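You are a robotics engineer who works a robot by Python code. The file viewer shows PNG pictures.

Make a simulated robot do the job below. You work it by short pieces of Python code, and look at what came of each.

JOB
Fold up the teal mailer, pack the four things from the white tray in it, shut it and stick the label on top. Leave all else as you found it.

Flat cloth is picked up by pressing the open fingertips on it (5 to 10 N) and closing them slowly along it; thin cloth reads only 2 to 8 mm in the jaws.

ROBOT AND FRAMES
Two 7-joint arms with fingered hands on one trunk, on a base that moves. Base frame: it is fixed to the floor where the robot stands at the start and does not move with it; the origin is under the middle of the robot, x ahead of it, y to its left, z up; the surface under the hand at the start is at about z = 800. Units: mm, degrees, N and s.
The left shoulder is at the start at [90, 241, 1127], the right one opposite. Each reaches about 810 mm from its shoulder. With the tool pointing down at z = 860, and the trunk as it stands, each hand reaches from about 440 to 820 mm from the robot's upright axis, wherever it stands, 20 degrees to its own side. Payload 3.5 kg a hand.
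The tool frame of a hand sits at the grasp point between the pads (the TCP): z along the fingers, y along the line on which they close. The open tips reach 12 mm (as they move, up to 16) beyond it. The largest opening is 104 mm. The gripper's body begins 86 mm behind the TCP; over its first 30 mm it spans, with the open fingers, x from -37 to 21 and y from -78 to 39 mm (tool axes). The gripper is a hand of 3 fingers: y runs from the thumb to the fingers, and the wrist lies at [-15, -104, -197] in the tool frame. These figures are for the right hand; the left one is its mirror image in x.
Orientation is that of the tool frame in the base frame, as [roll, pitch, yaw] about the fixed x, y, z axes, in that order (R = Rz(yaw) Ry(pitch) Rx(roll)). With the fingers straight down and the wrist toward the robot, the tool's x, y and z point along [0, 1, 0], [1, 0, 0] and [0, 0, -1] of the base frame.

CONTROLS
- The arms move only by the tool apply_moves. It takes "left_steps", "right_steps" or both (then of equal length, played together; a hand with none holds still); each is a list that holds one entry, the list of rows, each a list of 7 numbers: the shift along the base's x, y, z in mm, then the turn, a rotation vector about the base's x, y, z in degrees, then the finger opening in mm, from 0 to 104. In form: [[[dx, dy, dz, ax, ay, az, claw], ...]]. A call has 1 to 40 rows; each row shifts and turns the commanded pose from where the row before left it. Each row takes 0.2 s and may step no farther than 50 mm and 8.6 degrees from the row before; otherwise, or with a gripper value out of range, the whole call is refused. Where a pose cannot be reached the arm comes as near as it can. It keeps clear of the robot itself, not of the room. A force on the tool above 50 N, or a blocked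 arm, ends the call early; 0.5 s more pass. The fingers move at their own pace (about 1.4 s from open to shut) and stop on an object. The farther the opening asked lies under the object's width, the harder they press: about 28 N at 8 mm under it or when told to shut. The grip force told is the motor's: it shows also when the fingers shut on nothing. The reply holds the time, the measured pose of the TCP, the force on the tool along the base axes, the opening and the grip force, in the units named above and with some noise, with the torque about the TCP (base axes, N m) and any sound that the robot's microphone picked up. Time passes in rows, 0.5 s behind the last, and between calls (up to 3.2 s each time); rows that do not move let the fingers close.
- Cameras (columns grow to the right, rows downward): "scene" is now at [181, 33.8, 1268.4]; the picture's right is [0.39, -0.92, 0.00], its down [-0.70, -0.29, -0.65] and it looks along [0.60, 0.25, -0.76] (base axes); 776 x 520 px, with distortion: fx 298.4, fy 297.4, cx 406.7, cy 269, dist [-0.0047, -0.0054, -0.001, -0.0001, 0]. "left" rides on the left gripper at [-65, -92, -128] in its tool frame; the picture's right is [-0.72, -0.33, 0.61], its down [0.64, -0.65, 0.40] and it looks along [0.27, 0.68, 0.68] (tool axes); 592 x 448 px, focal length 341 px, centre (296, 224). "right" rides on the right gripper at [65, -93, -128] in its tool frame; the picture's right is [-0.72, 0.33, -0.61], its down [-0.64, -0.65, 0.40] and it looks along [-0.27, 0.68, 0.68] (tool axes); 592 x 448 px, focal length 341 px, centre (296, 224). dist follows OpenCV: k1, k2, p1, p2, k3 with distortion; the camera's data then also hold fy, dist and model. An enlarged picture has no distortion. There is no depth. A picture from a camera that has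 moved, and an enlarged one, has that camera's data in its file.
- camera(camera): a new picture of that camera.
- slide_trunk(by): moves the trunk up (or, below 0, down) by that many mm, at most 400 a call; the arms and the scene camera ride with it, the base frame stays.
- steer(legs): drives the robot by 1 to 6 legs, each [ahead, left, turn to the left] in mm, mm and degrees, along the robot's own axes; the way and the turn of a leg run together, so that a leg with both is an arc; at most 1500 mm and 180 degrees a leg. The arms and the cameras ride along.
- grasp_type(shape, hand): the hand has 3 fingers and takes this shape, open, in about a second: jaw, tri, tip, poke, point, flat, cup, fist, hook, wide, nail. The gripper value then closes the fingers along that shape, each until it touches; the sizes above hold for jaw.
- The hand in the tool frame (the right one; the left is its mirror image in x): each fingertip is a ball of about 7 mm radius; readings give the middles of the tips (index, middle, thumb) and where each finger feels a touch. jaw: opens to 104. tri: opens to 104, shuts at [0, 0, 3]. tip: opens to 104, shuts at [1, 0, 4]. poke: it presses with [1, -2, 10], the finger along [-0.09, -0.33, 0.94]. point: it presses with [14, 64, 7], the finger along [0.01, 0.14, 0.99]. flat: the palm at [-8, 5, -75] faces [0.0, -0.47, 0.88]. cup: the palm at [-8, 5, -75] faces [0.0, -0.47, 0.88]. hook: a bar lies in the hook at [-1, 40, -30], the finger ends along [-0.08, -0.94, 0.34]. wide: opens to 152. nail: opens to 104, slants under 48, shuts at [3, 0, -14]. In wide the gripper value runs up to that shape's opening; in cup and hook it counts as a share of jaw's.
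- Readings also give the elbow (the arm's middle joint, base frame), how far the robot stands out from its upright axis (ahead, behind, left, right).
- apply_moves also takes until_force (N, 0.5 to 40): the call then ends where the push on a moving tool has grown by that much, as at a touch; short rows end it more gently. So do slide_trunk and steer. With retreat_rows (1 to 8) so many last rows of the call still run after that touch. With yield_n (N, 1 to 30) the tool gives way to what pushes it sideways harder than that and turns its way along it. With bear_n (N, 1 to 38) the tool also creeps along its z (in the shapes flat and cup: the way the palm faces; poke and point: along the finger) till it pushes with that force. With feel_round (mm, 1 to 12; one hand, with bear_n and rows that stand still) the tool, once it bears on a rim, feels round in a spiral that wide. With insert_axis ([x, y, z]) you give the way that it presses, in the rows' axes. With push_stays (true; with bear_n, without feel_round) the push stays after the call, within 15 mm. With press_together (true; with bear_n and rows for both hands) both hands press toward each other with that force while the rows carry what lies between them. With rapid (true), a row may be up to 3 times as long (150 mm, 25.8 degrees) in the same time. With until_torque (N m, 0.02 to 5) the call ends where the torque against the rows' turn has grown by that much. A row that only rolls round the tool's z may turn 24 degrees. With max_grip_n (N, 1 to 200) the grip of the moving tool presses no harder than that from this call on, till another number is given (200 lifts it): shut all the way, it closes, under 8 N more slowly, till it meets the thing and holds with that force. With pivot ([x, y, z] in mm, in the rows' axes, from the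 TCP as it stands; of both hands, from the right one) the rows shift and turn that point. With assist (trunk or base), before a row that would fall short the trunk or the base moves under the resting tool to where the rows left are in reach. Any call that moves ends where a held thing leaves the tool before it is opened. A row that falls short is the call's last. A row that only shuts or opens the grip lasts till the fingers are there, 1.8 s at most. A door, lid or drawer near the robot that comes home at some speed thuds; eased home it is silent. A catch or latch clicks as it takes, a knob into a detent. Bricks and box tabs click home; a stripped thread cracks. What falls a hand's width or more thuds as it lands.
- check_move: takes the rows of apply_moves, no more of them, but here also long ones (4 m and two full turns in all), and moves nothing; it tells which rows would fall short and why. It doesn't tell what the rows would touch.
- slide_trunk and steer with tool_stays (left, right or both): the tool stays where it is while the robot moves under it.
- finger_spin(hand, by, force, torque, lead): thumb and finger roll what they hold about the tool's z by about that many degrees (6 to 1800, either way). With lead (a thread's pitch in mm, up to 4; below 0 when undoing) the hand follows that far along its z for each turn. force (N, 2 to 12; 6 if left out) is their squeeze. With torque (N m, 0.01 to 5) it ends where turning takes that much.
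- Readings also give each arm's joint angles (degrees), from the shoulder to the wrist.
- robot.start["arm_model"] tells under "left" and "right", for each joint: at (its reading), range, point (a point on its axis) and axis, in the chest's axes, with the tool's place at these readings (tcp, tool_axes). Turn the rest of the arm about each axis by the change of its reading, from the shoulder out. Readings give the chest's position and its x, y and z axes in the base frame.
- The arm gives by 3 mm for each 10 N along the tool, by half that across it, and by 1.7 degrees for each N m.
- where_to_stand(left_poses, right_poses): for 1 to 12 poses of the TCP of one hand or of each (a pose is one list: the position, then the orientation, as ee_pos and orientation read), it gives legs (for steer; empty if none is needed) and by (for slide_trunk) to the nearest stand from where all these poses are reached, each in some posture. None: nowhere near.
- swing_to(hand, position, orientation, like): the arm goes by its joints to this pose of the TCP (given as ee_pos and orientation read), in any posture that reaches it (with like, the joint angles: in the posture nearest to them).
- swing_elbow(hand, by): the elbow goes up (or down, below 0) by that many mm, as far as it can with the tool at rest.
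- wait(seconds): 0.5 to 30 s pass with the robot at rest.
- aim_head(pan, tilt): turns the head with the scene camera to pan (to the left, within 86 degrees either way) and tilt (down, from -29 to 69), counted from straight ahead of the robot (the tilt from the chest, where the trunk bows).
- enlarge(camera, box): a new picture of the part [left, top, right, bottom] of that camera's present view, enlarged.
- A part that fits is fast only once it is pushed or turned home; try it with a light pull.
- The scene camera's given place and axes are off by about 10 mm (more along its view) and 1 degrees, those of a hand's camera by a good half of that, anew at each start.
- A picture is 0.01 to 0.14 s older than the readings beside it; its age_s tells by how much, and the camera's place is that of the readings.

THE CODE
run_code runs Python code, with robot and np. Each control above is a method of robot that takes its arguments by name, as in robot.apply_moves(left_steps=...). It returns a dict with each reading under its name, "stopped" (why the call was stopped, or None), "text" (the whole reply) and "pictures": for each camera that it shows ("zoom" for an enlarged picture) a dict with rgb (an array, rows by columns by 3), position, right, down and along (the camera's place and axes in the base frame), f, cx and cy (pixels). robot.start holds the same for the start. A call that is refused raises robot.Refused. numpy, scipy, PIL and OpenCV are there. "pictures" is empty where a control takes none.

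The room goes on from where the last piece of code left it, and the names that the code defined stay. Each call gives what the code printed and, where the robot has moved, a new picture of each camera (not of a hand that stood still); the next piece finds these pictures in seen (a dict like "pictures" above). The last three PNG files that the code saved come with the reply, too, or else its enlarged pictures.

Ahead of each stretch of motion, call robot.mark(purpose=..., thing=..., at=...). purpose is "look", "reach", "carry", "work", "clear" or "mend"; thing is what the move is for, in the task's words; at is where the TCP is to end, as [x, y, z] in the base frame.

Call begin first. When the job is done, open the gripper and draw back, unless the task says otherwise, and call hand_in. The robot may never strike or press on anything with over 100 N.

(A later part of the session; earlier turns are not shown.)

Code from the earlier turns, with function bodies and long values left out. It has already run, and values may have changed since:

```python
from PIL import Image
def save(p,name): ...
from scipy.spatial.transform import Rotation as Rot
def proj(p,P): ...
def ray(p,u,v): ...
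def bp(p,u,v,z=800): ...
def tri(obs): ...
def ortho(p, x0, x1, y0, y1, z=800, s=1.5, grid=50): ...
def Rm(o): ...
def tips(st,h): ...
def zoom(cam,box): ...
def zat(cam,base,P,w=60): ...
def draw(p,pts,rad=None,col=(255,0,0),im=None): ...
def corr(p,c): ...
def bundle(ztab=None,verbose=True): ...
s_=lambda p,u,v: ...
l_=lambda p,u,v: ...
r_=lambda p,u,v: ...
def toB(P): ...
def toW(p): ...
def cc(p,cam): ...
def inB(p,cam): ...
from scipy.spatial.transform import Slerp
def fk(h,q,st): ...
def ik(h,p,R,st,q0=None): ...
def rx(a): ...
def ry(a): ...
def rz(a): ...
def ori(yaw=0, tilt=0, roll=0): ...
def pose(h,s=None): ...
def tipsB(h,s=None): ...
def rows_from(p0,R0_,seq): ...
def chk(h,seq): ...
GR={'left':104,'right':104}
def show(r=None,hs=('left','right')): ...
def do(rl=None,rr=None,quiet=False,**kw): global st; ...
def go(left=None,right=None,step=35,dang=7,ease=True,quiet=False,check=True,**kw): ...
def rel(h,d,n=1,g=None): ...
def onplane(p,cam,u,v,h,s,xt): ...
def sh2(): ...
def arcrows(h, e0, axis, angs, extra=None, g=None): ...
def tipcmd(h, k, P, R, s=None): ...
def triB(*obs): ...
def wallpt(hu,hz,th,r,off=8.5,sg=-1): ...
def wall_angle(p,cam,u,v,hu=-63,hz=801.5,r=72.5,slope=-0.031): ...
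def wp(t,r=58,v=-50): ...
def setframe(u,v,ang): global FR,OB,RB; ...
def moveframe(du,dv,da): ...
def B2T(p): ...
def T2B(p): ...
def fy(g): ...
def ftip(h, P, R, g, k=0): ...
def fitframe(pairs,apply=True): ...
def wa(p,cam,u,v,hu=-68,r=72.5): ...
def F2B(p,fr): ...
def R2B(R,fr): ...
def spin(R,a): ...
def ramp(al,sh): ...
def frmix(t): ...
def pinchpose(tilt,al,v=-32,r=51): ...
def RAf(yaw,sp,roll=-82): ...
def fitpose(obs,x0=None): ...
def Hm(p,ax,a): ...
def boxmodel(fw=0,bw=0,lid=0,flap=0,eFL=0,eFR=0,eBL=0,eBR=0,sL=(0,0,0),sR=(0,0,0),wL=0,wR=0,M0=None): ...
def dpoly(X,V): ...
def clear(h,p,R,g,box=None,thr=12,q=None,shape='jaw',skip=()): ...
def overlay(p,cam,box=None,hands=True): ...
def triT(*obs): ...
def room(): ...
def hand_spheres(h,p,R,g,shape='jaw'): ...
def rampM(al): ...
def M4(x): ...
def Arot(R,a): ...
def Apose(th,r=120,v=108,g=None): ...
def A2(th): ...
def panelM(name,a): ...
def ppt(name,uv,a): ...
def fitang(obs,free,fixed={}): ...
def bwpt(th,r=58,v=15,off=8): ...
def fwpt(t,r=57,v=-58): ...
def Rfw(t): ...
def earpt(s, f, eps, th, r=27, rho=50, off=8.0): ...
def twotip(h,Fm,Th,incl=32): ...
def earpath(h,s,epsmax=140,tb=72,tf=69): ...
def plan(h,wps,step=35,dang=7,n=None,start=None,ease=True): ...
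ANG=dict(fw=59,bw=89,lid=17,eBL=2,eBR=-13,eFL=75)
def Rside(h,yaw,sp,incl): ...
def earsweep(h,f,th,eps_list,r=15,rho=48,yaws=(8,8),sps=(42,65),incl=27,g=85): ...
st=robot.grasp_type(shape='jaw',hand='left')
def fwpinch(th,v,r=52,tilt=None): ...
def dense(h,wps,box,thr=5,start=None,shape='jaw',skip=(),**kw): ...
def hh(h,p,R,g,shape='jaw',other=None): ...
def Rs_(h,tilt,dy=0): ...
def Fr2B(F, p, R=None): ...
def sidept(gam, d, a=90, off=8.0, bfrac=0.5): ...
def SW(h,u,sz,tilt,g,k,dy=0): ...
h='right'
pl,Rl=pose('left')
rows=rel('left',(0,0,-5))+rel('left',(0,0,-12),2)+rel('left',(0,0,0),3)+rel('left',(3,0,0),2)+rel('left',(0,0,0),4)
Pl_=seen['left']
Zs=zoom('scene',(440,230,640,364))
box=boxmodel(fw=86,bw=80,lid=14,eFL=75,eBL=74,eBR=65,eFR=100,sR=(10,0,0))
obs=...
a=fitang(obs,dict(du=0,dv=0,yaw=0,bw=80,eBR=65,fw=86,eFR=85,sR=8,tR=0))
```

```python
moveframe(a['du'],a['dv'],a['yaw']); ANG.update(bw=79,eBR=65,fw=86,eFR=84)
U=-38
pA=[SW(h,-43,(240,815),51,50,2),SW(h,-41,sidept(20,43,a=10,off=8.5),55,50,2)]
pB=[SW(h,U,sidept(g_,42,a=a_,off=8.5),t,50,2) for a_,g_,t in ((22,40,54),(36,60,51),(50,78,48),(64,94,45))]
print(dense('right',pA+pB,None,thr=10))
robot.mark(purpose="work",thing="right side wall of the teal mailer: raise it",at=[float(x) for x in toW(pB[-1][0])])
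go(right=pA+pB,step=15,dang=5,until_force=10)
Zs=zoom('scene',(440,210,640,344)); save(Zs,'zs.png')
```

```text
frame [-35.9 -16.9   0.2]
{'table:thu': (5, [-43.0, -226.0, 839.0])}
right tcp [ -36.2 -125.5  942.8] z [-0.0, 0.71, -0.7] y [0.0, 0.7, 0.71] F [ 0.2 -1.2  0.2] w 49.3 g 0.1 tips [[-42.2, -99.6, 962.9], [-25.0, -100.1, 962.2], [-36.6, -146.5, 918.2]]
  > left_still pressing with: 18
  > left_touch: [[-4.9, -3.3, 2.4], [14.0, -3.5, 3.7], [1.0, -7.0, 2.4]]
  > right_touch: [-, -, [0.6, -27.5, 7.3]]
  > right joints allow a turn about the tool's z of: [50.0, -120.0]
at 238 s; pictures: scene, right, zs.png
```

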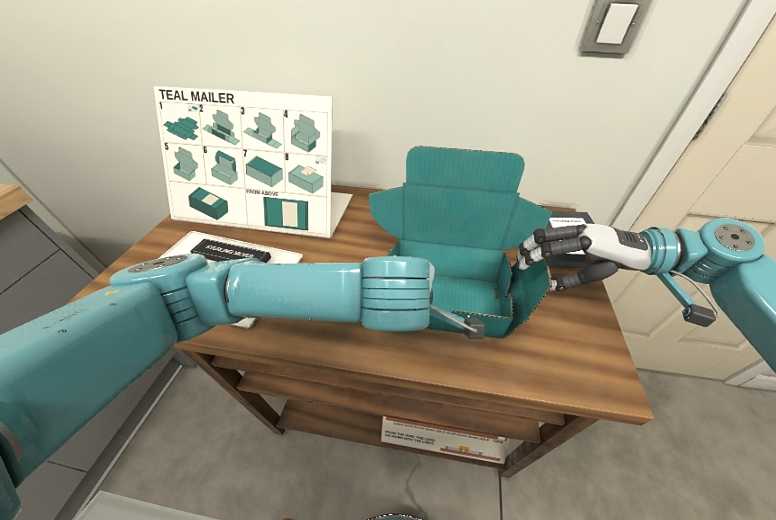

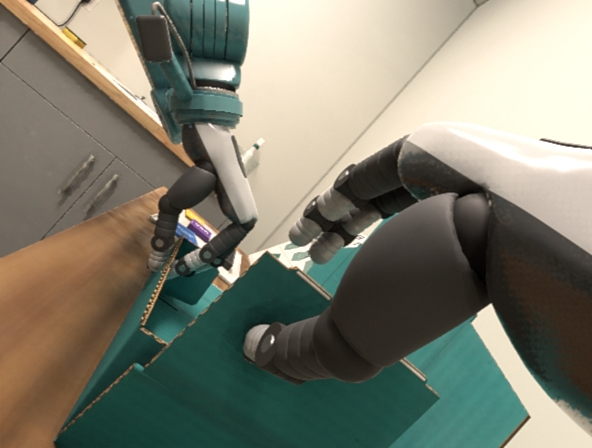

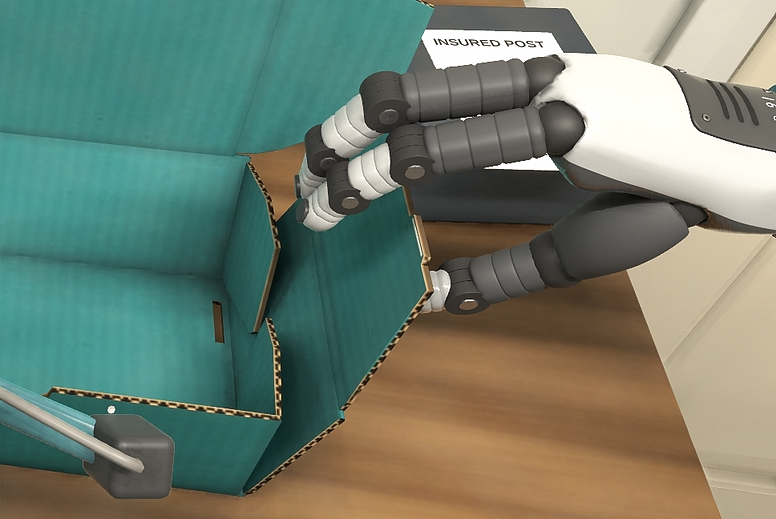

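```python
Pr=seen['right']
obs=[('base',(48.5,-102.3),s_(Zs,217,302)),('base',(21,-102.3),s_(Zs,220,342)),('base',(-68,-108),s_(Zs,245,494)),
('front',(-140,-106),s_(Zs,278,416)),('front',(-140,-12),s_(Zs,52,389)),('eFR',(-121,-167),s_(Zs,269,320)),('eBR',(121,-167),s_(Zs,277,252)),('eBR',(70,-167),s_(Zs,255,332)),('eBR',(137.5,-106),s_(Zs,248,158)),
('sideR',(-68,-182),s_(Zs,342,419)),('innerR',(-60.5,-260),s_(Zs,430,290)),('innerR',(-60.5,-260),r_(Pr,268,252)),('innerR',(60.5,-260),r_(Pr,439,397)),('sideR',(-68,-182),r_(Pr,135,365))]
a=fitang(obs,dict(du=0,dv=0,yaw=0,bw=80,eBR=75,fw=86,eFR=85,sR=60,tR=15,iR=15))
def oninner(P,a,n='R'):
    q=np.linalg.inv(panelM('inner'+n,a))@np.r_[P,1]; return 'u %.1f d %.1f off %.1f'%(q[0],abs(q[1])-188,801-q[2])
print(oninner(tipsB('right')[2],a))
```

```text
{'du': -0.5, 'dv': 0.9, 'yaw': 0.0, 'bw': 71.1, 'eBR': 81.6, 'fw': 85.4, 'eFR': 85.4, 'sR': 70.3, 'tR': -11.4, 'iR': 26.3} res [0.3 0.6 1.8 0.9 0.9 2.  2.7 2.  1.7 0.  0.5 1.1 0.4 2. ]
u -36.1 d 43.5 off 7.6
at 238 s; pictures: none, as the robot has not moved
```

```python
ph2=[SW(h,U,sidept(g_,43,a=a_,off=7.8),t,g,2) for a_,g_,t,g in ((80,100,45,50),(89,115,45,50),(90,132,42,48),(90,148,38,36),(90,160,28,14),(90,166,17,1))]
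robot.mark(purpose="work",thing="right side wall: fold the inner wall over the ears",at=[float(x) for x in toW(ph2[-1][0])])
DG=9
go(right=ph2,step=14,dang=5,until_force=12)
Zs=zoom('scene',(420,210,620,344)); save(Zs,'zs.png')
```

```text
right tcp [-39.2 -58.4 901.6] z [0.01, 0.29, -0.96] y [-0.0, 0.96, 0.29] F [0.7 0.7 3.7] w 0.1 g 0.0 tips [[-46.0, -49.7, 900.1], [-28.2, -50.6, 899.8], [-38.7, -60.9, 898.8]]
  > left_still pressing with: 18
  > left_touch: [[-5.1, -4.4, 1.6], [12.7, -3.5, 2.8], [1.0, -7.2, 2.4]]
  > right_touch: [-, -, [3.7, -3.3, 8.0]]
  > right joints allow a turn about the tool's z of: [190.0, -140.0]
at 243 s; pictures: scene, right, zs.png
```

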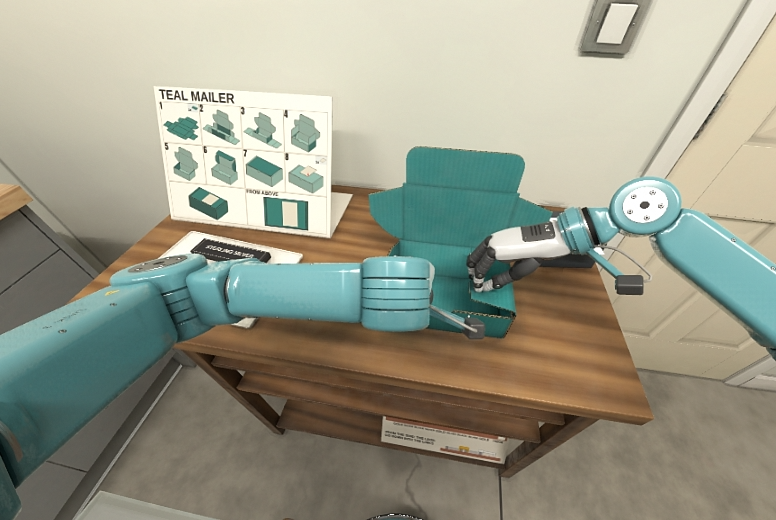

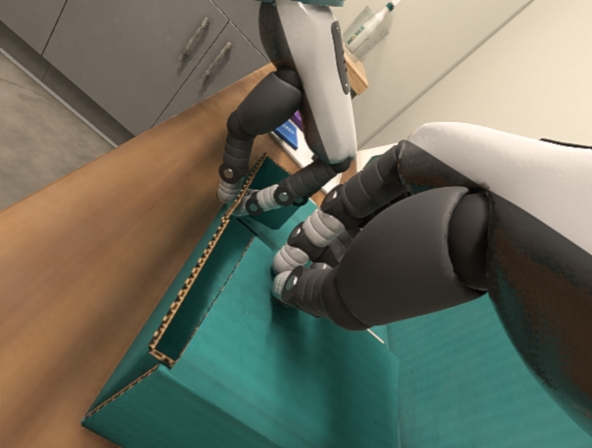

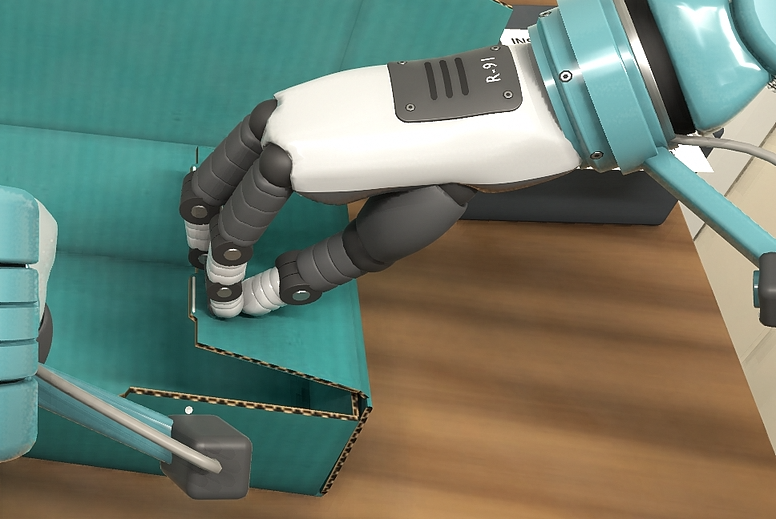

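```python
Pr=seen['right']
obs=[('base',(-68,-108),s_(Zs,324,493)),('base',(-68,-108),r_(Pr,84,420)),
('front',(-140,-106),s_(Zs,357,417)),('front',(-140,-12),s_(Zs,130,389)),('front',(-140,-106),r_(Pr,151,350)),('front',(-140,106),r_(Pr,265,154)),('front',(-140,-12),r_(Pr,227,216)),
('sideR',(-68,-182),s_(Zs,370,408)),('innerR',(-60.5,-260),s_(Zs,197,345)),('innerR',(-60.5,-260),r_(Pr,255,238)),('sideR',(-68,-182),r_(Pr,160,365)),('innerR',(-64,-188),s_(Zs,362,395)),('innerR',(-64,-188),r_(Pr,174,363))]
a=fitang(obs,dict(du=0,dv=0,yaw=0,fw=86,sR=90,tR=38,iR=38))
for P in tipsB('right'): print(oninner(P,a))
print(ppt('sideR',(-38,-182),a),ppt('innerR',(-38,-188),a),ppt('innerR',(-38,-260),a))
```

```text
{'du': -4.5, 'dv': 2.5, 'yaw': 1.2, 'fw': 85.8, 'sR': 87.6, 'tR': 44.9, 'iR': 34.6} res [3.6 0.1 1.3 1.7 1.3 0.6 3.8 0.8 0.5 0.4 1.4 0.2 1.9]
u -42.5 d 59.3 off 8.0
u -24.8 d 58.0 off 8.1
u -35.5 d 48.0 off 9.2
[ -40.2 -109.2  874.7] [ -40.2 -105.5  878.6] [-41.7 -35.3 894.6]
at 243 s; pictures: none, as the robot has not moved
```

```python
U=-37
ph3=[SW(h,U,(50.2,899.5),7,1,3),SW(h,U,(49.5,898),7,30,3),SW(h,U,(48,893),7,66,3),SW(h,U,sidept(185,58),9,64,3),SW(h,U,sidept(203,57),10,57,3),SW(h,U,sidept(226,51),6,41,3)]
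for p,R,g in ph3: print(p.round(1),g,(p+R@np.array([0,-fy(g)-.6,2.7])).round(1),(p+R@np.array([0,fy(g),3.8])).round(1))
robot.mark(purpose="work",thing="right side wall: swing the inner wall down inside",at=[float(x) for x in toW(ph3[-1][0])])
DG=8
go(right=ph3,step=10,dang=5,until_force=12)
Zs=zoom('scene',(420,210,620,344)); save(Zs,'zs.png')
```

```text
[-39.5 -58.4 902.3] 1 [-39.5 -66.4 898.6] [-39.5 -50.2 899.5]
[-39.5 -72.1 899.1] 30 [-39.5 -94.5 893.6] [-39.5 -49.5 898. ]
[-39.5 -88.5 891.9] 66 [ -39.5 -128.7  884.2] [-39.5 -48.  893. ]
[-39.5 -84.8 879.3] 64 [ -39.5 -123.8  870.4] [-39.5 -45.4 881.7]
[-39.5 -83.6 860.6] 57 [ -39.5 -119.   851.6] [-39.5 -47.7 863.1]
[-39.5 -89.6 846.7] 41 [ -39.5 -117.6  841. ] [-39.5 -61.6 845.8]
STOPPED: stopped in row 19 (right hand): the force on the tool changed by as much as was asked; the commanded pose now lies on the row's line, as far along as the tool got
right tcp [-38.8 -81.9 861.9] z [-0.0, 0.18, -0.98] y [0.0, 0.98, 0.18] F [-0.2 -1.3  4.4] w 54.3 g 5.0 tips [[-44.9, -49.1, 863.7], [-28.2, -45.7, 864.0], [-39.5, -114.3, 853.0]]
  > left_still pressing with: 18
  > left_touch: [[-5.6, -4.7, 2.4], [12.6, -4.0, 3.2], [1.1, -7.0, 2.3]]
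  > right_touch: [[8.4, 32.9, 10.1], [-14.7, 35.0, 12.3], [0.8, -28.2, 4.2]]
  > right joints allow a turn about the tool's z of: [190.0, -140.0]
  > stopped in row 19 (right hand): the force on the tool changed by as much as was asked; the commanded pose now lies on the row's line, as far along as the tool got
at 248 s; pictures: scene, right, zs.png
```

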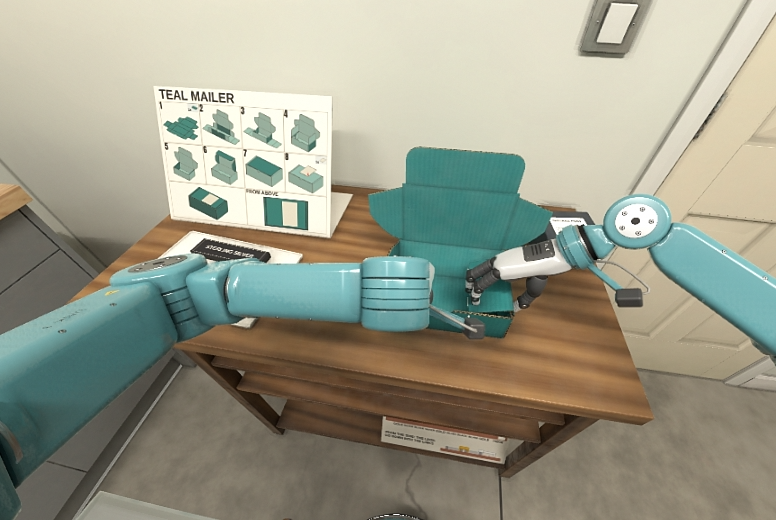

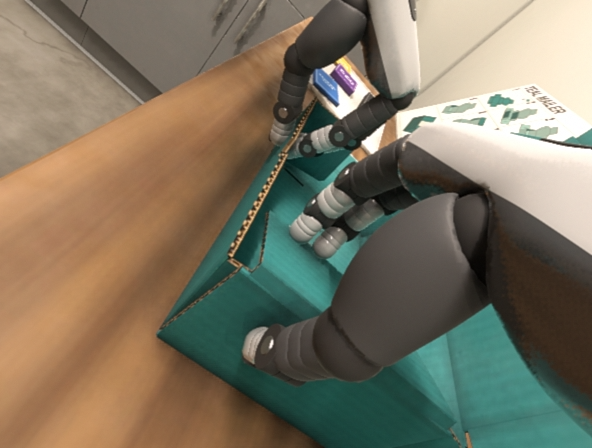

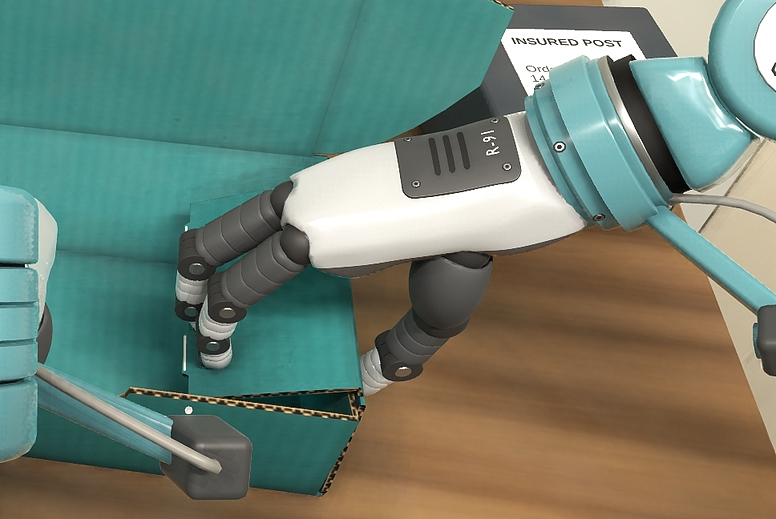

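```python
Pr=seen['right']
Pl_=robot.camera(camera='left')['pictures']['left']; save(Pl_,'l.png')
Zr=zoom('right',(150,180,350,331)); save(Zr,'zr.png')
Zr2=zoom('right',(380,340,522,447)); save(Zr2,'zr2.png')
```

```text
at 248 s; pictures: l.png, zr.png, zr2.png
```

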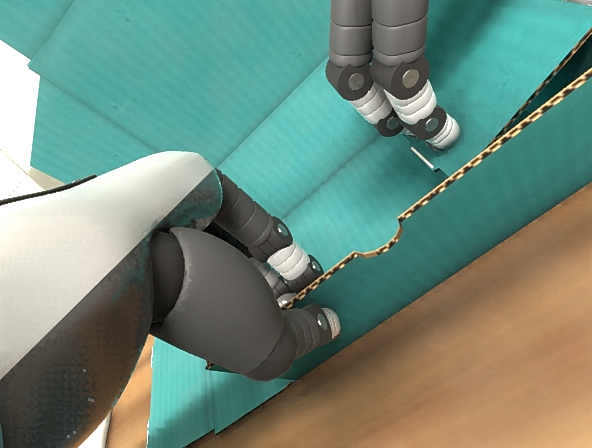

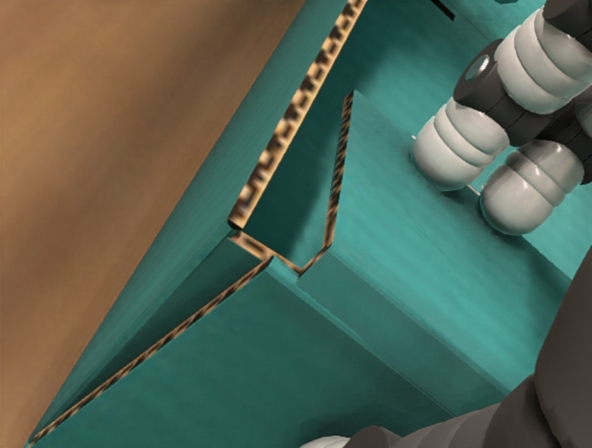

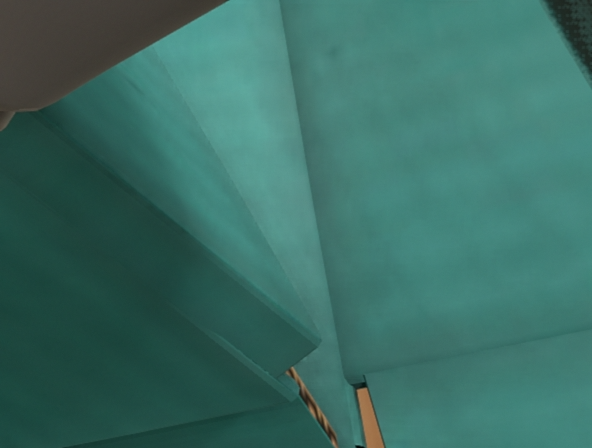

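```python
print(st['text'])
obs=[('base',(-68,-108),s_(Zs,324,493)),('sideR',(-68,-109),r_(Zr,28,446)),
('front',(-140,-106),s_(Zs,354,417)),('front',(-140,-12),s_(Zs,130,389)),('front',(-140,-106),r_(Zr,236,222)),('front',(-140,-12),l_(Pl_,401,219)),('front',(-140,12),l_(Pl_,357,253)),
('sideR',(-68,-182),r_(Zr,269,259)),('innerR',(-60.5,-260),s_(Zs,188,392)),('innerR',(-60.5,-260),r_(Zr,349,94)),('innerR',(-64,-188),r_(Zr,328,245)),('innerR',(60.5,-260),s_(Zs,190,205)),
('sideR',(68,-182),r_(Zr2,294,398)),('innerR',(64,-188),r_(Zr2,316,343)),('lid',(140,-98),r_(Zr2,357,381))]
a=fitang(obs,dict(du=0,dv=0,yaw=0,fw=86,sR=90,tR=50,iR=60,bw=70))
for P in tipsB('right'): print(oninner(P,a))
print(ppt('sideR',(-38,-182),a),ppt('innerR',(-38,-188),a),ppt('innerR',(-38,-260),a))
def boxa(a):
    g=lambda k,d=0:a.get(k,d)
    M0=np.eye(4); M0[:3,:3]=rz(g('yaw')); M0[:2,3]=[g('du'),g('dv')]
    return boxmodel(fw=g('fw'),bw=g('bw'),lid=g('lid',14),flap=g('flap'),eFL=g('eFL',75),eFR=g('eFR',90),eBL=g('eBL',74),eBR=g('eBR',90),sL=(g('sL'),g('tL'),g('iL')),sR=(g('sR'),g('tR'),g('iR')),wL=g('wL'),wR=g('wR'),M0=M0)
bx=boxa({**a,'eFR':95,'eBR':95})
Image.fromarray(np.hstack([overlay(Zr,'right',bx,False),overlay(Zr2,'right',bx,False)])).save('ov.png')
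```

```text
time_s: 248.2
left_ee_pos: [506.6, 270.8, 854.0]
left_orientation: [176.0, 0.2, 79.9]
left_ft_force: [-2.7, 0.9, 16.8]
left_still pressing with: 18
left_ft_torque: [0.03, 0.07, 0.0]
left_grip_width: 0.2
left_grip_force: 28.3
left_shape: jaw
left_fingertips: [[-5.0, -0.3, 2.2], [13.0, 0.5, 3.3], [1.0, -12.4, 1.5]]
left_touch: [[-5.6, -4.7, 2.4], [12.6, -4.0, 3.2], [1.1, -7.0, 2.3]]
left_joint angles: [71.1, 19.5, -78.0, 120.3, 23.2, -104.4, 84.5]
left_elbow: [444.3, 575.9, 984.2]
right_ee_pos: [511.8, 139.1, 861.9]
right_orientation: [169.9, -0.2, 168.4]
right_ft_force: [-0.4, -1.2, 4.4]
right_ft_torque: [0.13, -0.04, 0.0]
right_grip_width: 54.3
right_grip_force: 5.0
right_shape: jaw
right_fingertips: [[6.1, 32.6, 4.0], [-10.6, 36.0, 4.2], [0.6, -33.5, 3.1]]
right_touch: [[8.4, 32.9, 10.1], [-14.7, 35.0, 12.3], [0.8, -28.2, 4.2]]
right_joint angles: [69.1, 41.2, -60.5, 95.2, 100.8, -65.0, -48.6]
right_elbow: [257.5, -139.3, 1009.2]
right joints allow a turn about the tool's z of: [190.0, -140.0]
trunk travel left (down, up): [-224.0, 530.0]
robot x, y, heading: [41.2, 337.1, -11.2]
stands out: [564.0, 240.0, 376.0, 497.0]
chest position: [110.1, 321.8, 1129.4]
chest axes: [[0.9622, -0.1903, -0.1946], [0.194, 0.981, 0.0001], [0.1909, -0.0379, 0.9809]]
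head pan, tilt: [8.0, 47.1]
stopped in row 19 (right hand): the force on the tool changed by as much as was asked; the commanded pose now lies on the row's line, as far along as the tool got
{'du': -2.6, 'dv': 1.1, 'yaw': 0.1, 'fw': 86.6, 'sR': 90.3, 'tR': 24.3, 'iR': 86.7, 'bw': 75.4} res [3.7 0.4 1.3 0.6 3.2 1.5 2.2 1.1 3.9 2.4 1.1 0.7 0.7 1.5 2.1]
u -42.4 d 57.5 off 4.8
u -25.7 d 60.5 off 6.3
u -37.1 d 0.6 off -28.9
[ -40.4 -106.4  874.7] [ -40.4 -104.6  879.7] [-40.5 -37.5 853.5]
at 248 s; pictures: ov.png
```

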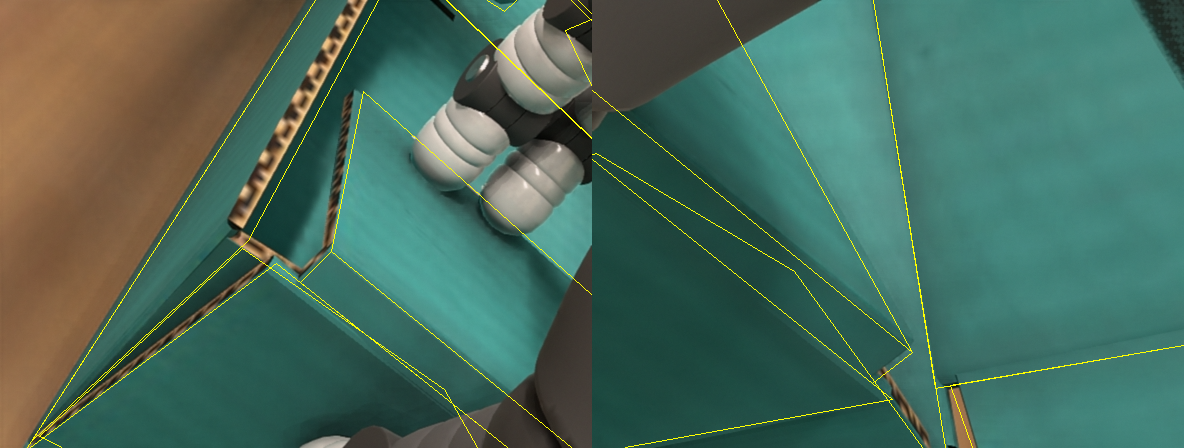

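```python
GR['right']=53
th_=(115.2,853)
W=[SW(h,-39,th_,t,g,2) for t,g in ((4,48),(-3,39),(-7,26))]
for p,R,g in W: print(p.round(1),g,(p+R@np.array([0,fy(g),3.8])).round(1),hh(h,p,R,g))
DG=4
go(right=W,step=6,dang=2.5,until_force=18)
Zs=zoom('scene',(420,210,620,344)); save(Zs,'zs.png')
```

```text
[-39.  -83.6 857.9] 48 [-39.  -52.1 856.3] (59, 'mid2', 'idx2')
[-39.  -87.7 854.3] 39 [-39.  -61.1 849.1] (60, 'mid2', 'idx2')
[-39.  -94.1 853.1] 26 [-39.  -74.4 846.9] (67, 'mid2', 'idx2')
STOPPED: stopped in row 8 (right hand): the force on the tool changed by as much as was asked; the commanded pose now lies on the row's line, as far along as the tool got
right tcp [-38.3 -83.4 867.9] z [0.0, 0.01, -1.0] y [-0.0, 1.0, 0.01] F [-0.2  0.2  4.5] w 48.9 g 14.5 tips [[-43.5, -52.8, 864.5], [-27.5, -50.1, 863.9], [-39.0, -115.5, 864.6]]
  > left_still pressing with: 18
  > left_touch: [[-4.9, -4.2, 2.6], [12.7, -3.7, 3.6], [1.1, -7.3, 2.8]]
  > right_touch: [[10.8, 31.7, 12.0], [-10.3, 33.1, 12.5], [0.7, -26.5, 2.8]]
  > right joints allow a turn about the tool's z of: [190.0, -140.0]
  > stopped in row 8 (right hand): the force on the tool changed by as much as was asked; the commanded pose now lies on the row's line, as far along as the tool got
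at 250 s; pictures: scene, right, zs.png
```

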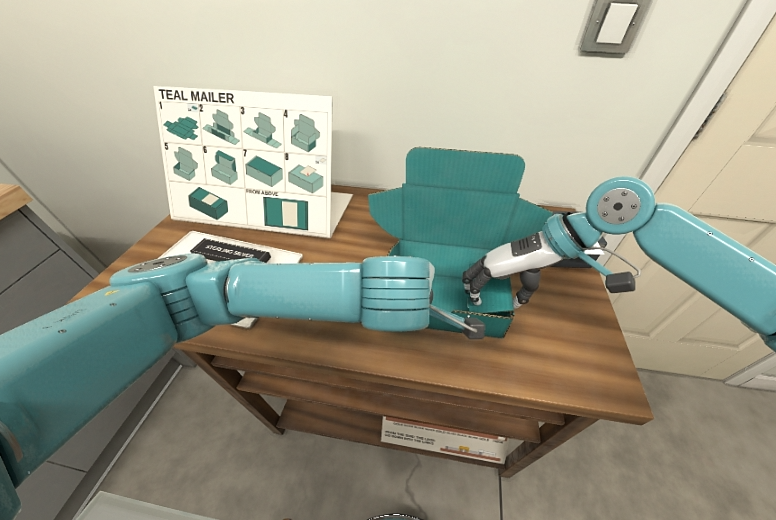

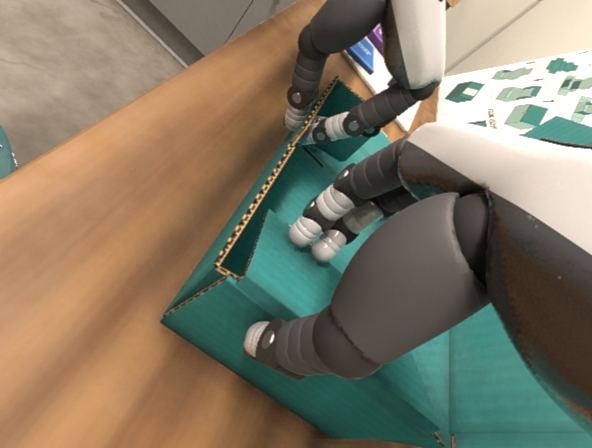

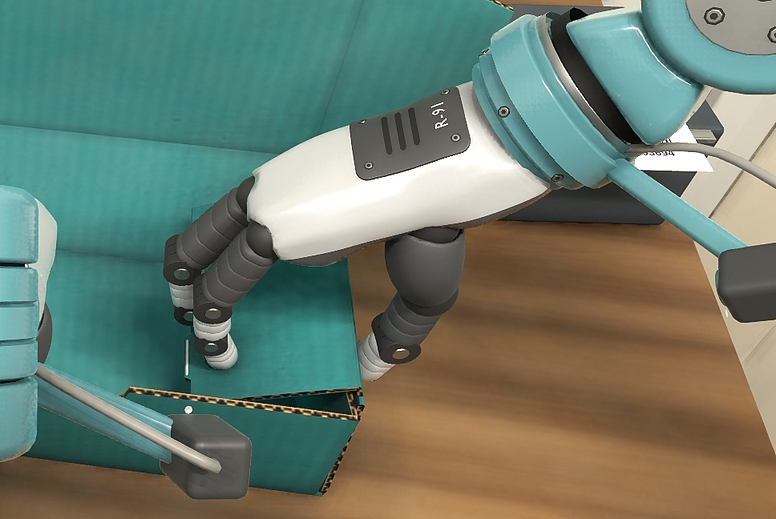

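```python
GR['right']=45
Za=zoom('scene',(455,285,545,345)); save(Za,'za.png')
Zr=zoom('right',(190,230,290,306)); save(Zr,'zr.png')
Zr2=zoom('right',(390,375,490,447)); save(Zr2,'zr2.png')
```

```text
at 250 s; pictures: za.png, zr.png, zr2.png
```

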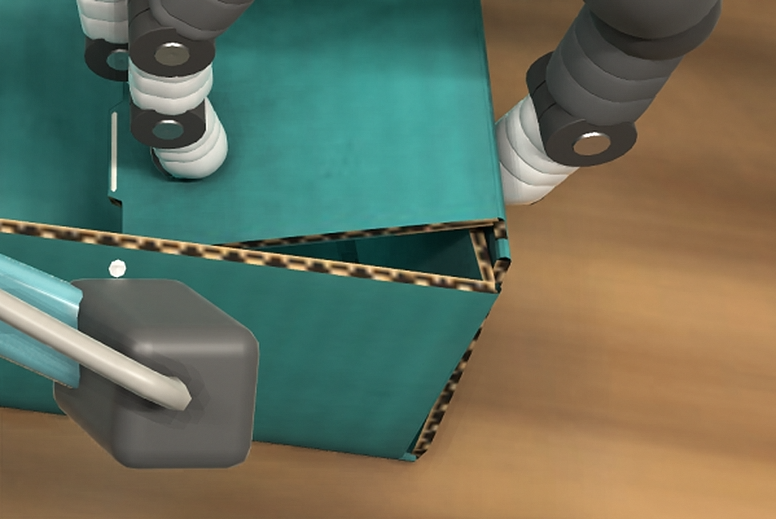

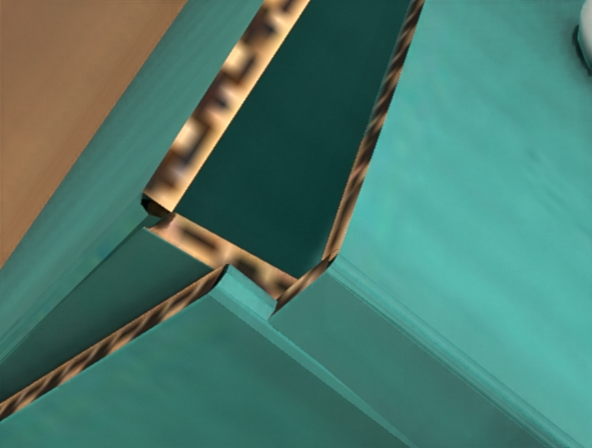

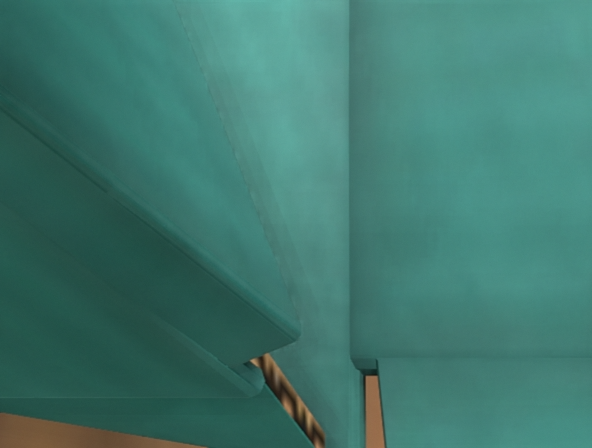

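```python
Zb=zoom('scene',(350,130,570,277)); save(Zb,'zb.png')
Pl_=robot.camera(camera='left')['pictures']['left']
for bw in (70,76):
    bx=boxa({**a,'bw':bw,'lid':14,'eFR':96,'eBR':95})
    Image.fromarray(overlay(Zb,'scene',{k:bx[k] for k in ('back','lid','flap','wingL','wingR','eBL')},False)).save('ov%d.png'%bw)
def Rclamp(h,incl=35,yaw=0):
    s=1 if h=='left' else -1; i=np.radians(incl); z=np.array([0,-s*np.cos(i),-np.sin(i)]); y=np.array([1.,0,0]); return rz(yaw)@np.c_[np.cross(y,z),y,z]
pl,Rl=pose('left')
for inc in (30,40,50):
    Rc=Rclamp('left',inc)
    Wl=[(pl+[0,0,42],Rl,35),(np.array([-45,130,905.]),Slerp([0,1],Rot.from_matrix([Rl,Rc]))(0.55).as_matrix(),70),(np.array([-3,150,848.]),Rc,100),(np.array([-3,88,820.]),Rc,100)]
    print(inc,robot.check_move(left_steps=[plan('left',Wl,step=40,dang=8,ease=False)])['text'])
```

```text
30 every row is in reach
left fingertips at the last pose, as now bent (base frame): [[581.0, 296.0, 814.0], [583.0, 304.0, 798.0], [570.0, 301.0, 809.0]]
40 every row is in reach
left fingertips at the last pose, as now bent (base frame): [[581.0, 295.0, 814.0], [583.0, 306.0, 799.0], [570.0, 302.0, 809.0]]
50 every row is in reach
left fingertips at the last pose, as now bent (base frame): [[581.0, 295.0, 813.0], [584.0, 308.0, 800.0], [570.0, 302.0, 809.0]]
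at 250 s; pictures: scene, zb.png, ov70.png, ov76.png
```

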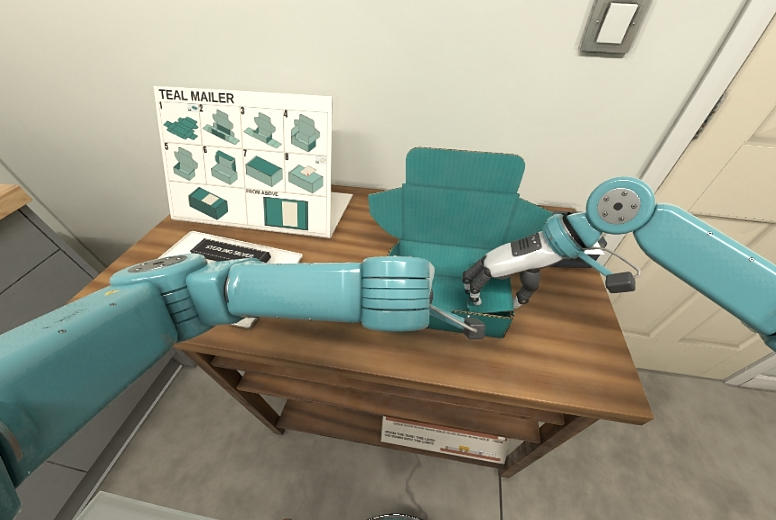

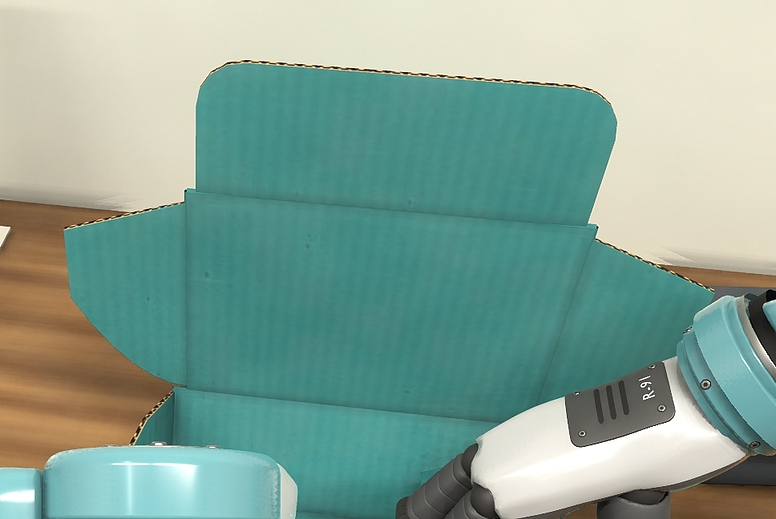

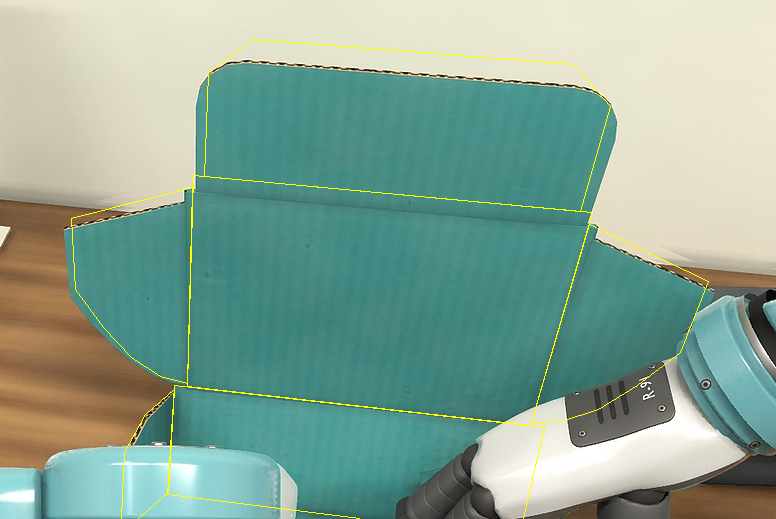

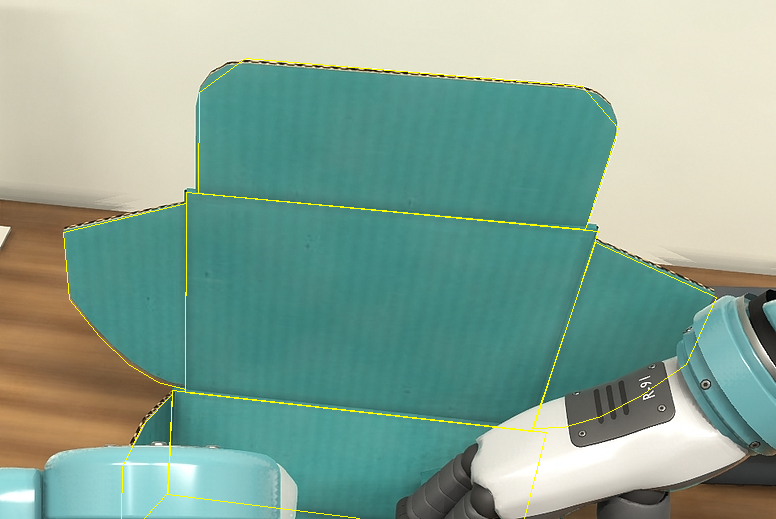

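```python
moveframe(-2.6,1.1,0.1)
pr,Rr_=pose('right')
robot.mark(purpose="mend",thing="right inner wall: ease off the blocked fold",at=[float(x) for x in toW(pr+[0,0,2])])
do(None,rel('right',(0,1,2),2,g=51))
Rc=Rclamp('left',35)
robot.mark(purpose="mend",thing="front and back walls of the teal mailer: clamp both upright",at=[float(x) for x in toW((0,88,820))])
st=robot.grasp_type(shape='wide',hand='left'); GR['left']=152; show()
print(st['left_fingertips'])
```

```text
frame [-38.5 -15.8   0.3]
right tcp [-36.9 -83.1 870. ] z [0.01, 0.01, -1.0] y [-0.0, 1.0, 0.01] F [1.  0.4 4.5] w 51.4 g 0.1 tips [[-43.1, -49.8, 866.6], [-25.7, -50.1, 865.9], [-37.4, -118.4, 866.7]]
  > left_still pressing with: 18
  > left_touch: [[-5.1, -4.3, 1.6], [12.4, -4.0, 3.3], [1.0, -6.6, 2.2]]
  > right_touch: [-, [-10.8, 31.9, 12.5], [0.1, -26.7, 2.8]]
  > right joints allow a turn about the tool's z of: [190.0, -140.0]
left tcp [-67.1  46.3 845.4] z [0.06, 0.0, -1.0] y [1.0, 0.03, 0.06] F [-0.5 -0.8 -0.4] w 145.0 g 0.1 tips [[11.3, 41.9, 861.4], [11.4, 59.4, 861.4], [-147.7, 43.4, 851.1]]
right tcp [-36.7 -83.  869.5] z [0.01, 0.0, -1.0] y [-0.0, 1.0, 0.0] F [-2.2 -0.2  3.9] w 51.9 g 0.0 tips [[-43.0, -49.7, 866.0], [-25.6, -50.0, 865.3], [-37.3, -117.1, 867.4]]
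  > right_touch: [-, [-10.7, 31.7, 11.4], [-0.3, -26.0, 2.9]]
[[-6.6, 79.1, -11.1], [10.8, 79.7, -11.0], [-0.7, -80.1, -10.8]]
at 252 s; pictures: scene, right, left
```

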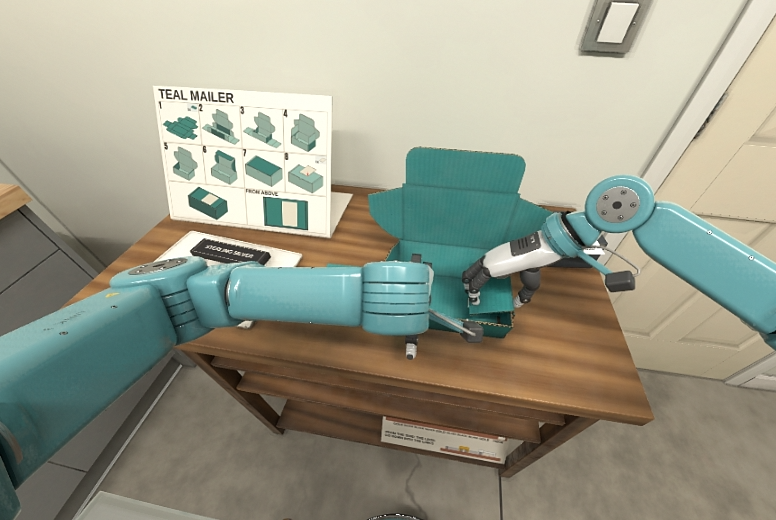

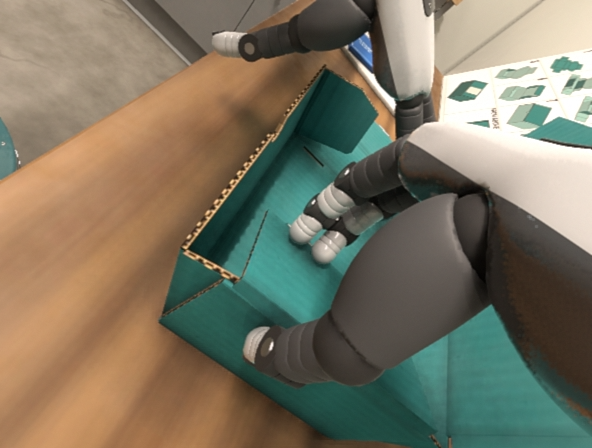

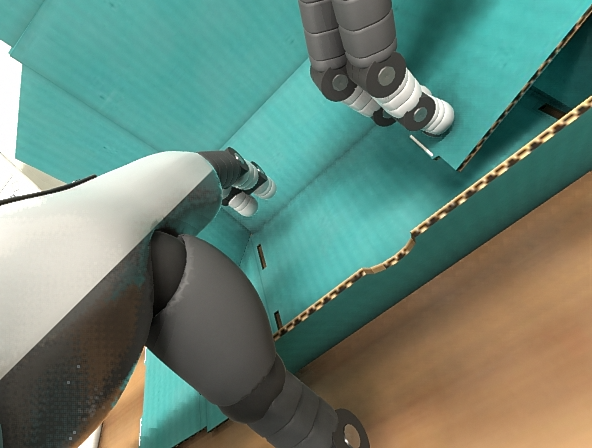

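```python
pl,Rl=pose('left'); sl=Slerp([0,1],Rot.from_matrix([Rl,Rc]))
Wl=[(np.array([-63,54,880.]),Rl,152),(np.array([-38,112,893.]),sl(0.42).as_matrix(),152),(np.array([-10,148,864.]),sl(0.88).as_matrix(),152),(np.array([0,122,826.]),Rc,152)]
DG=16
go(left=Wl,step=30,dang=7)
print(st['left_fingertips'])
```

```text
left tcp [ -2.  122.3 825.5] z [-0.0, -0.82, -0.58] y [1.0, -0.0, 0.0] F [-0.3 -0.1  0.4] w 152.1 g 0.1 tips [[81.3, 130.8, 838.6], [81.3, 138.6, 824.1], [-84.9, 134.6, 833.9]]
  > right_touch: [-, [-10.4, 32.3, 12.0], [0.5, -26.6, 3.2]]
  > left joints allow a turn about the tool's z of: [0.0, -160.0]
[[-5.6, 83.3, -14.6], [10.8, 83.2, -12.6], [0.0, -83.0, -14.9]]
at 255 s; pictures: scene, left
```

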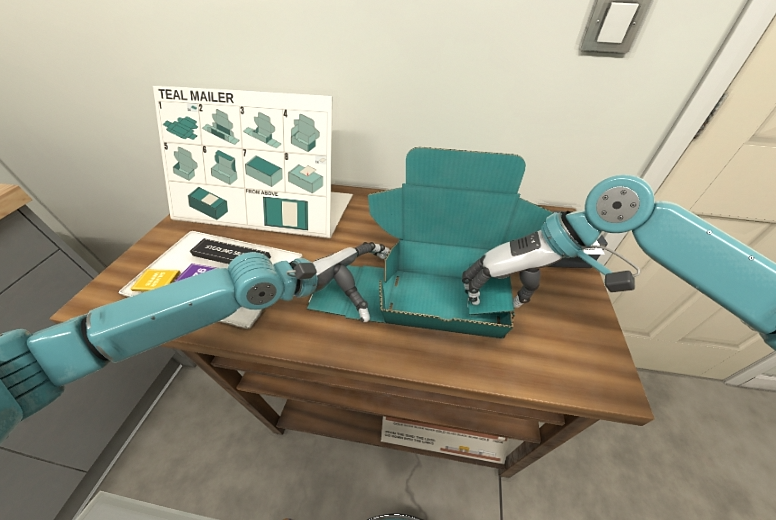

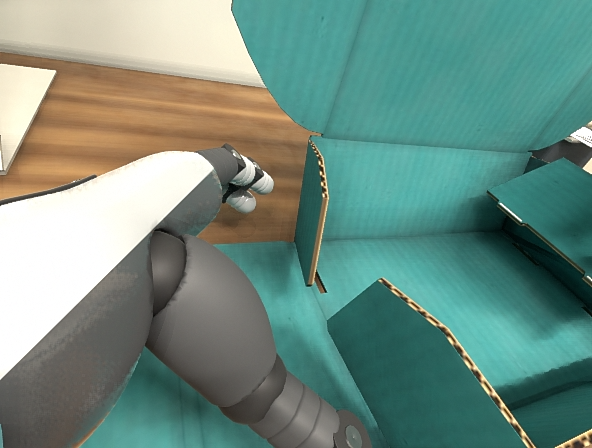

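```python
Pl_=seen['left']
Zl=zoom('left',(440,130,591,320)); save(Zl,'zl.png')
Zs=zoom('scene',(340,225,540,359)); save(Zs,'zs.png')
```

```text
at 255 s; pictures: zl.png, zs.png
```

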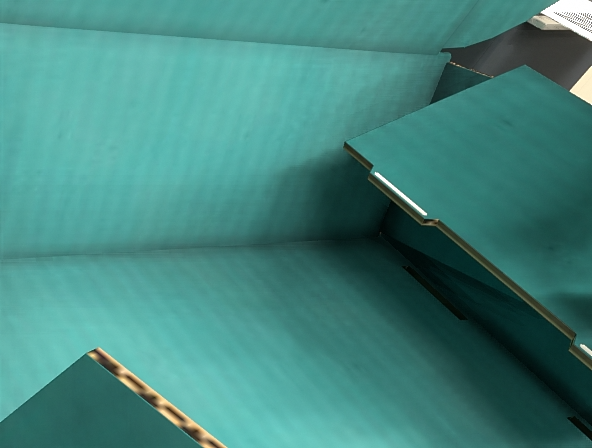

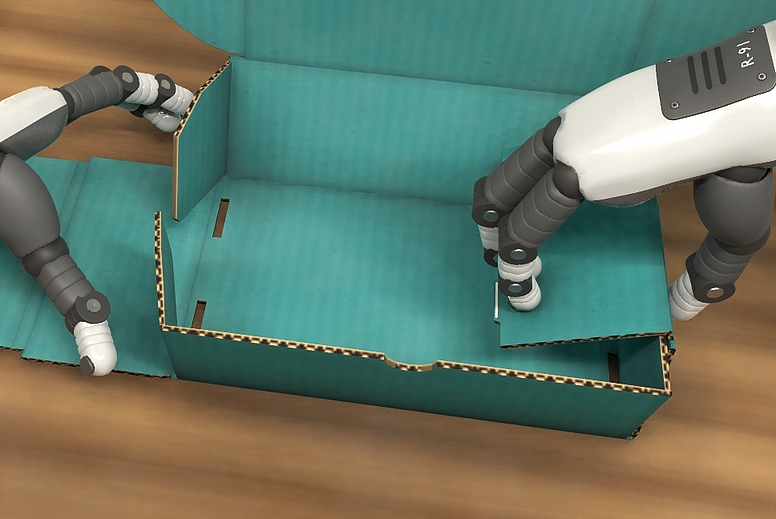

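```python
obs=[('base',(48.5,102.3),s_(Zs,225,199)),('base',(21,102.3),s_(Zs,217,237)),('base',(-21,102.3),s_(Zs,201,302)),('base',(-21,-102.3),s_(Zs,613,353)),('base',(-68,108),s_(Zs,176,378)),('base',(-68,-108),s_(Zs,630,438)),
('base',(48.5,-102.3),l_(Zl,407,265)),('base',(21,-102.3),l_(Zl,464,319)),('base',(21,102.3),l_(Pl_,323,291)),('base',(68,108),l_(Pl_,294,241)),('base',(67,-105),l_(Zl,382,235)),
('front',(-140,106),s_(Zs,163,327)),('front',(-140,-106),s_(Zs,669,393)),('front',(-140,12),s_(Zs,385,356)),('front',(-140,-12),s_(Zs,438,363)),('front',(-140,106),l_(Pl_,512,447)),
('back',(140,106),s_(Zs,231,57)),('back',(140,106),l_(Pl_,310,136)),('back',(140,-106),l_(Zl,449,54)),
('eFL',(-121,167),s_(Zs,158,212)),('eFL',(-121,167),l_(Pl_,381,280)),('eFL',(-70,167),l_(Pl_,328,321)),('eBL',(121,167),l_(Pl_,325,196)),('eBL',(70,167),l_(Pl_,309,286)),('eBL',(70,167),s_(Zs,176,218)),('eBL',(121,167),s_(Zs,176,136)),
('innerR',(60.5,-260),l_(Zl,346,145)),('innerR',(64,-188),l_(Zl,526,66)),('innerR',(-60.5,-260),s_(Zs,501,346)),('innerR',(-64,-188),s_(Zs,669,333))]
a=fitang(obs,dict(du=0,dv=0,yaw=0,fw=72,sR=90,tR=20,iR=90,bw=75,eFL=75,eBL=74))
for r in (15,25,30): print(r,ppt('front',(-68-r,100),a),ppt('back',(68+r,100),a))
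# corner of the ear top
print('ear top corners', triB(s_(Zs,193,98),l_(Pl_,322,160)), ppt('eBL',(135,143),a))
```

```text
{'du': 2.5, 'dv': -0.9, 'yaw': 0.0, 'fw': 73.5, 'sR': 91.1, 'tR': 14.3, 'iR': 99.6, 'bw': 72.8, 'eFL': 77.0, 'eBL': 74.5} res [1.4 1.1 2.4 0.3 2.6 0.4 1.4 1.5 1.5 2.  1.3 1.5 0.9 1.6 0.7 7.3 1.7 1.5 0.6 2.1 1.1 2.  1.7 1.4 1.2 2.4 0.4 0.2 0.4 1.1]
15 [-69.3  99.1 815.5] [ 74.5  99.1 815.5]
25 [-72.1  99.1 825.1] [ 77.4  99.1 825. ]
30 [-73.5  99.1 829.9] [ 78.9  99.1 829.8]
ear top corners (array([ 45.7, 117. , 879.6]), [1.0, 1.0]) [ 55.8 114.2 875.7]
at 255 s; pictures: none, as the robot has not moved
```

```python
moveframe(a['du'],a['dv'],a['yaw'])
go(left=[(np.array([0.3,105,816.]),Rc,152),(np.array([0.3,85,814.5]),Rc,152)],step=10,until_force=6)
if not st['stopped']:
    do([[0,0,0,0,0,0,g] for g in (148,144,141,138,135,132,132,132)],None,max_grip_n=12)
Zs=zoom('scene',(340,225,540,359)); save(Zs,'zs.png')
```

```text
frame [-36.  -16.7   0.3]
STOPPED: stopped in row 5 (left hand): the force on the tool changed by as much as was asked; the commanded pose now lies on the row's line, as far along as the tool got
left tcp [  1.6  90.2 815.6] z [-0.01, -0.82, -0.58] y [1.0, -0.01, 0.0] F [-1.   3.3 -0.7] w 152.1 g 0.1 tips [[85.0, 98.3, 828.7], [85.0, 106.2, 814.2], [-81.8, 102.8, 823.9]]
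  > left_touch: [-, -, [-3.8, -78.5, -13.1]]
  > right_touch: [-, [-11.2, 30.9, 12.5], [0.2, -28.9, 3.2]]
  > left joints allow a turn about the tool's z of: [10.0, -170.0]
  > stopped in row 5 (left hand): the force on the tool changed by as much as was asked; the commanded pose now lies on the row's line, as far along as the tool got
at 258 s; pictures: scene, left, zs.png
```

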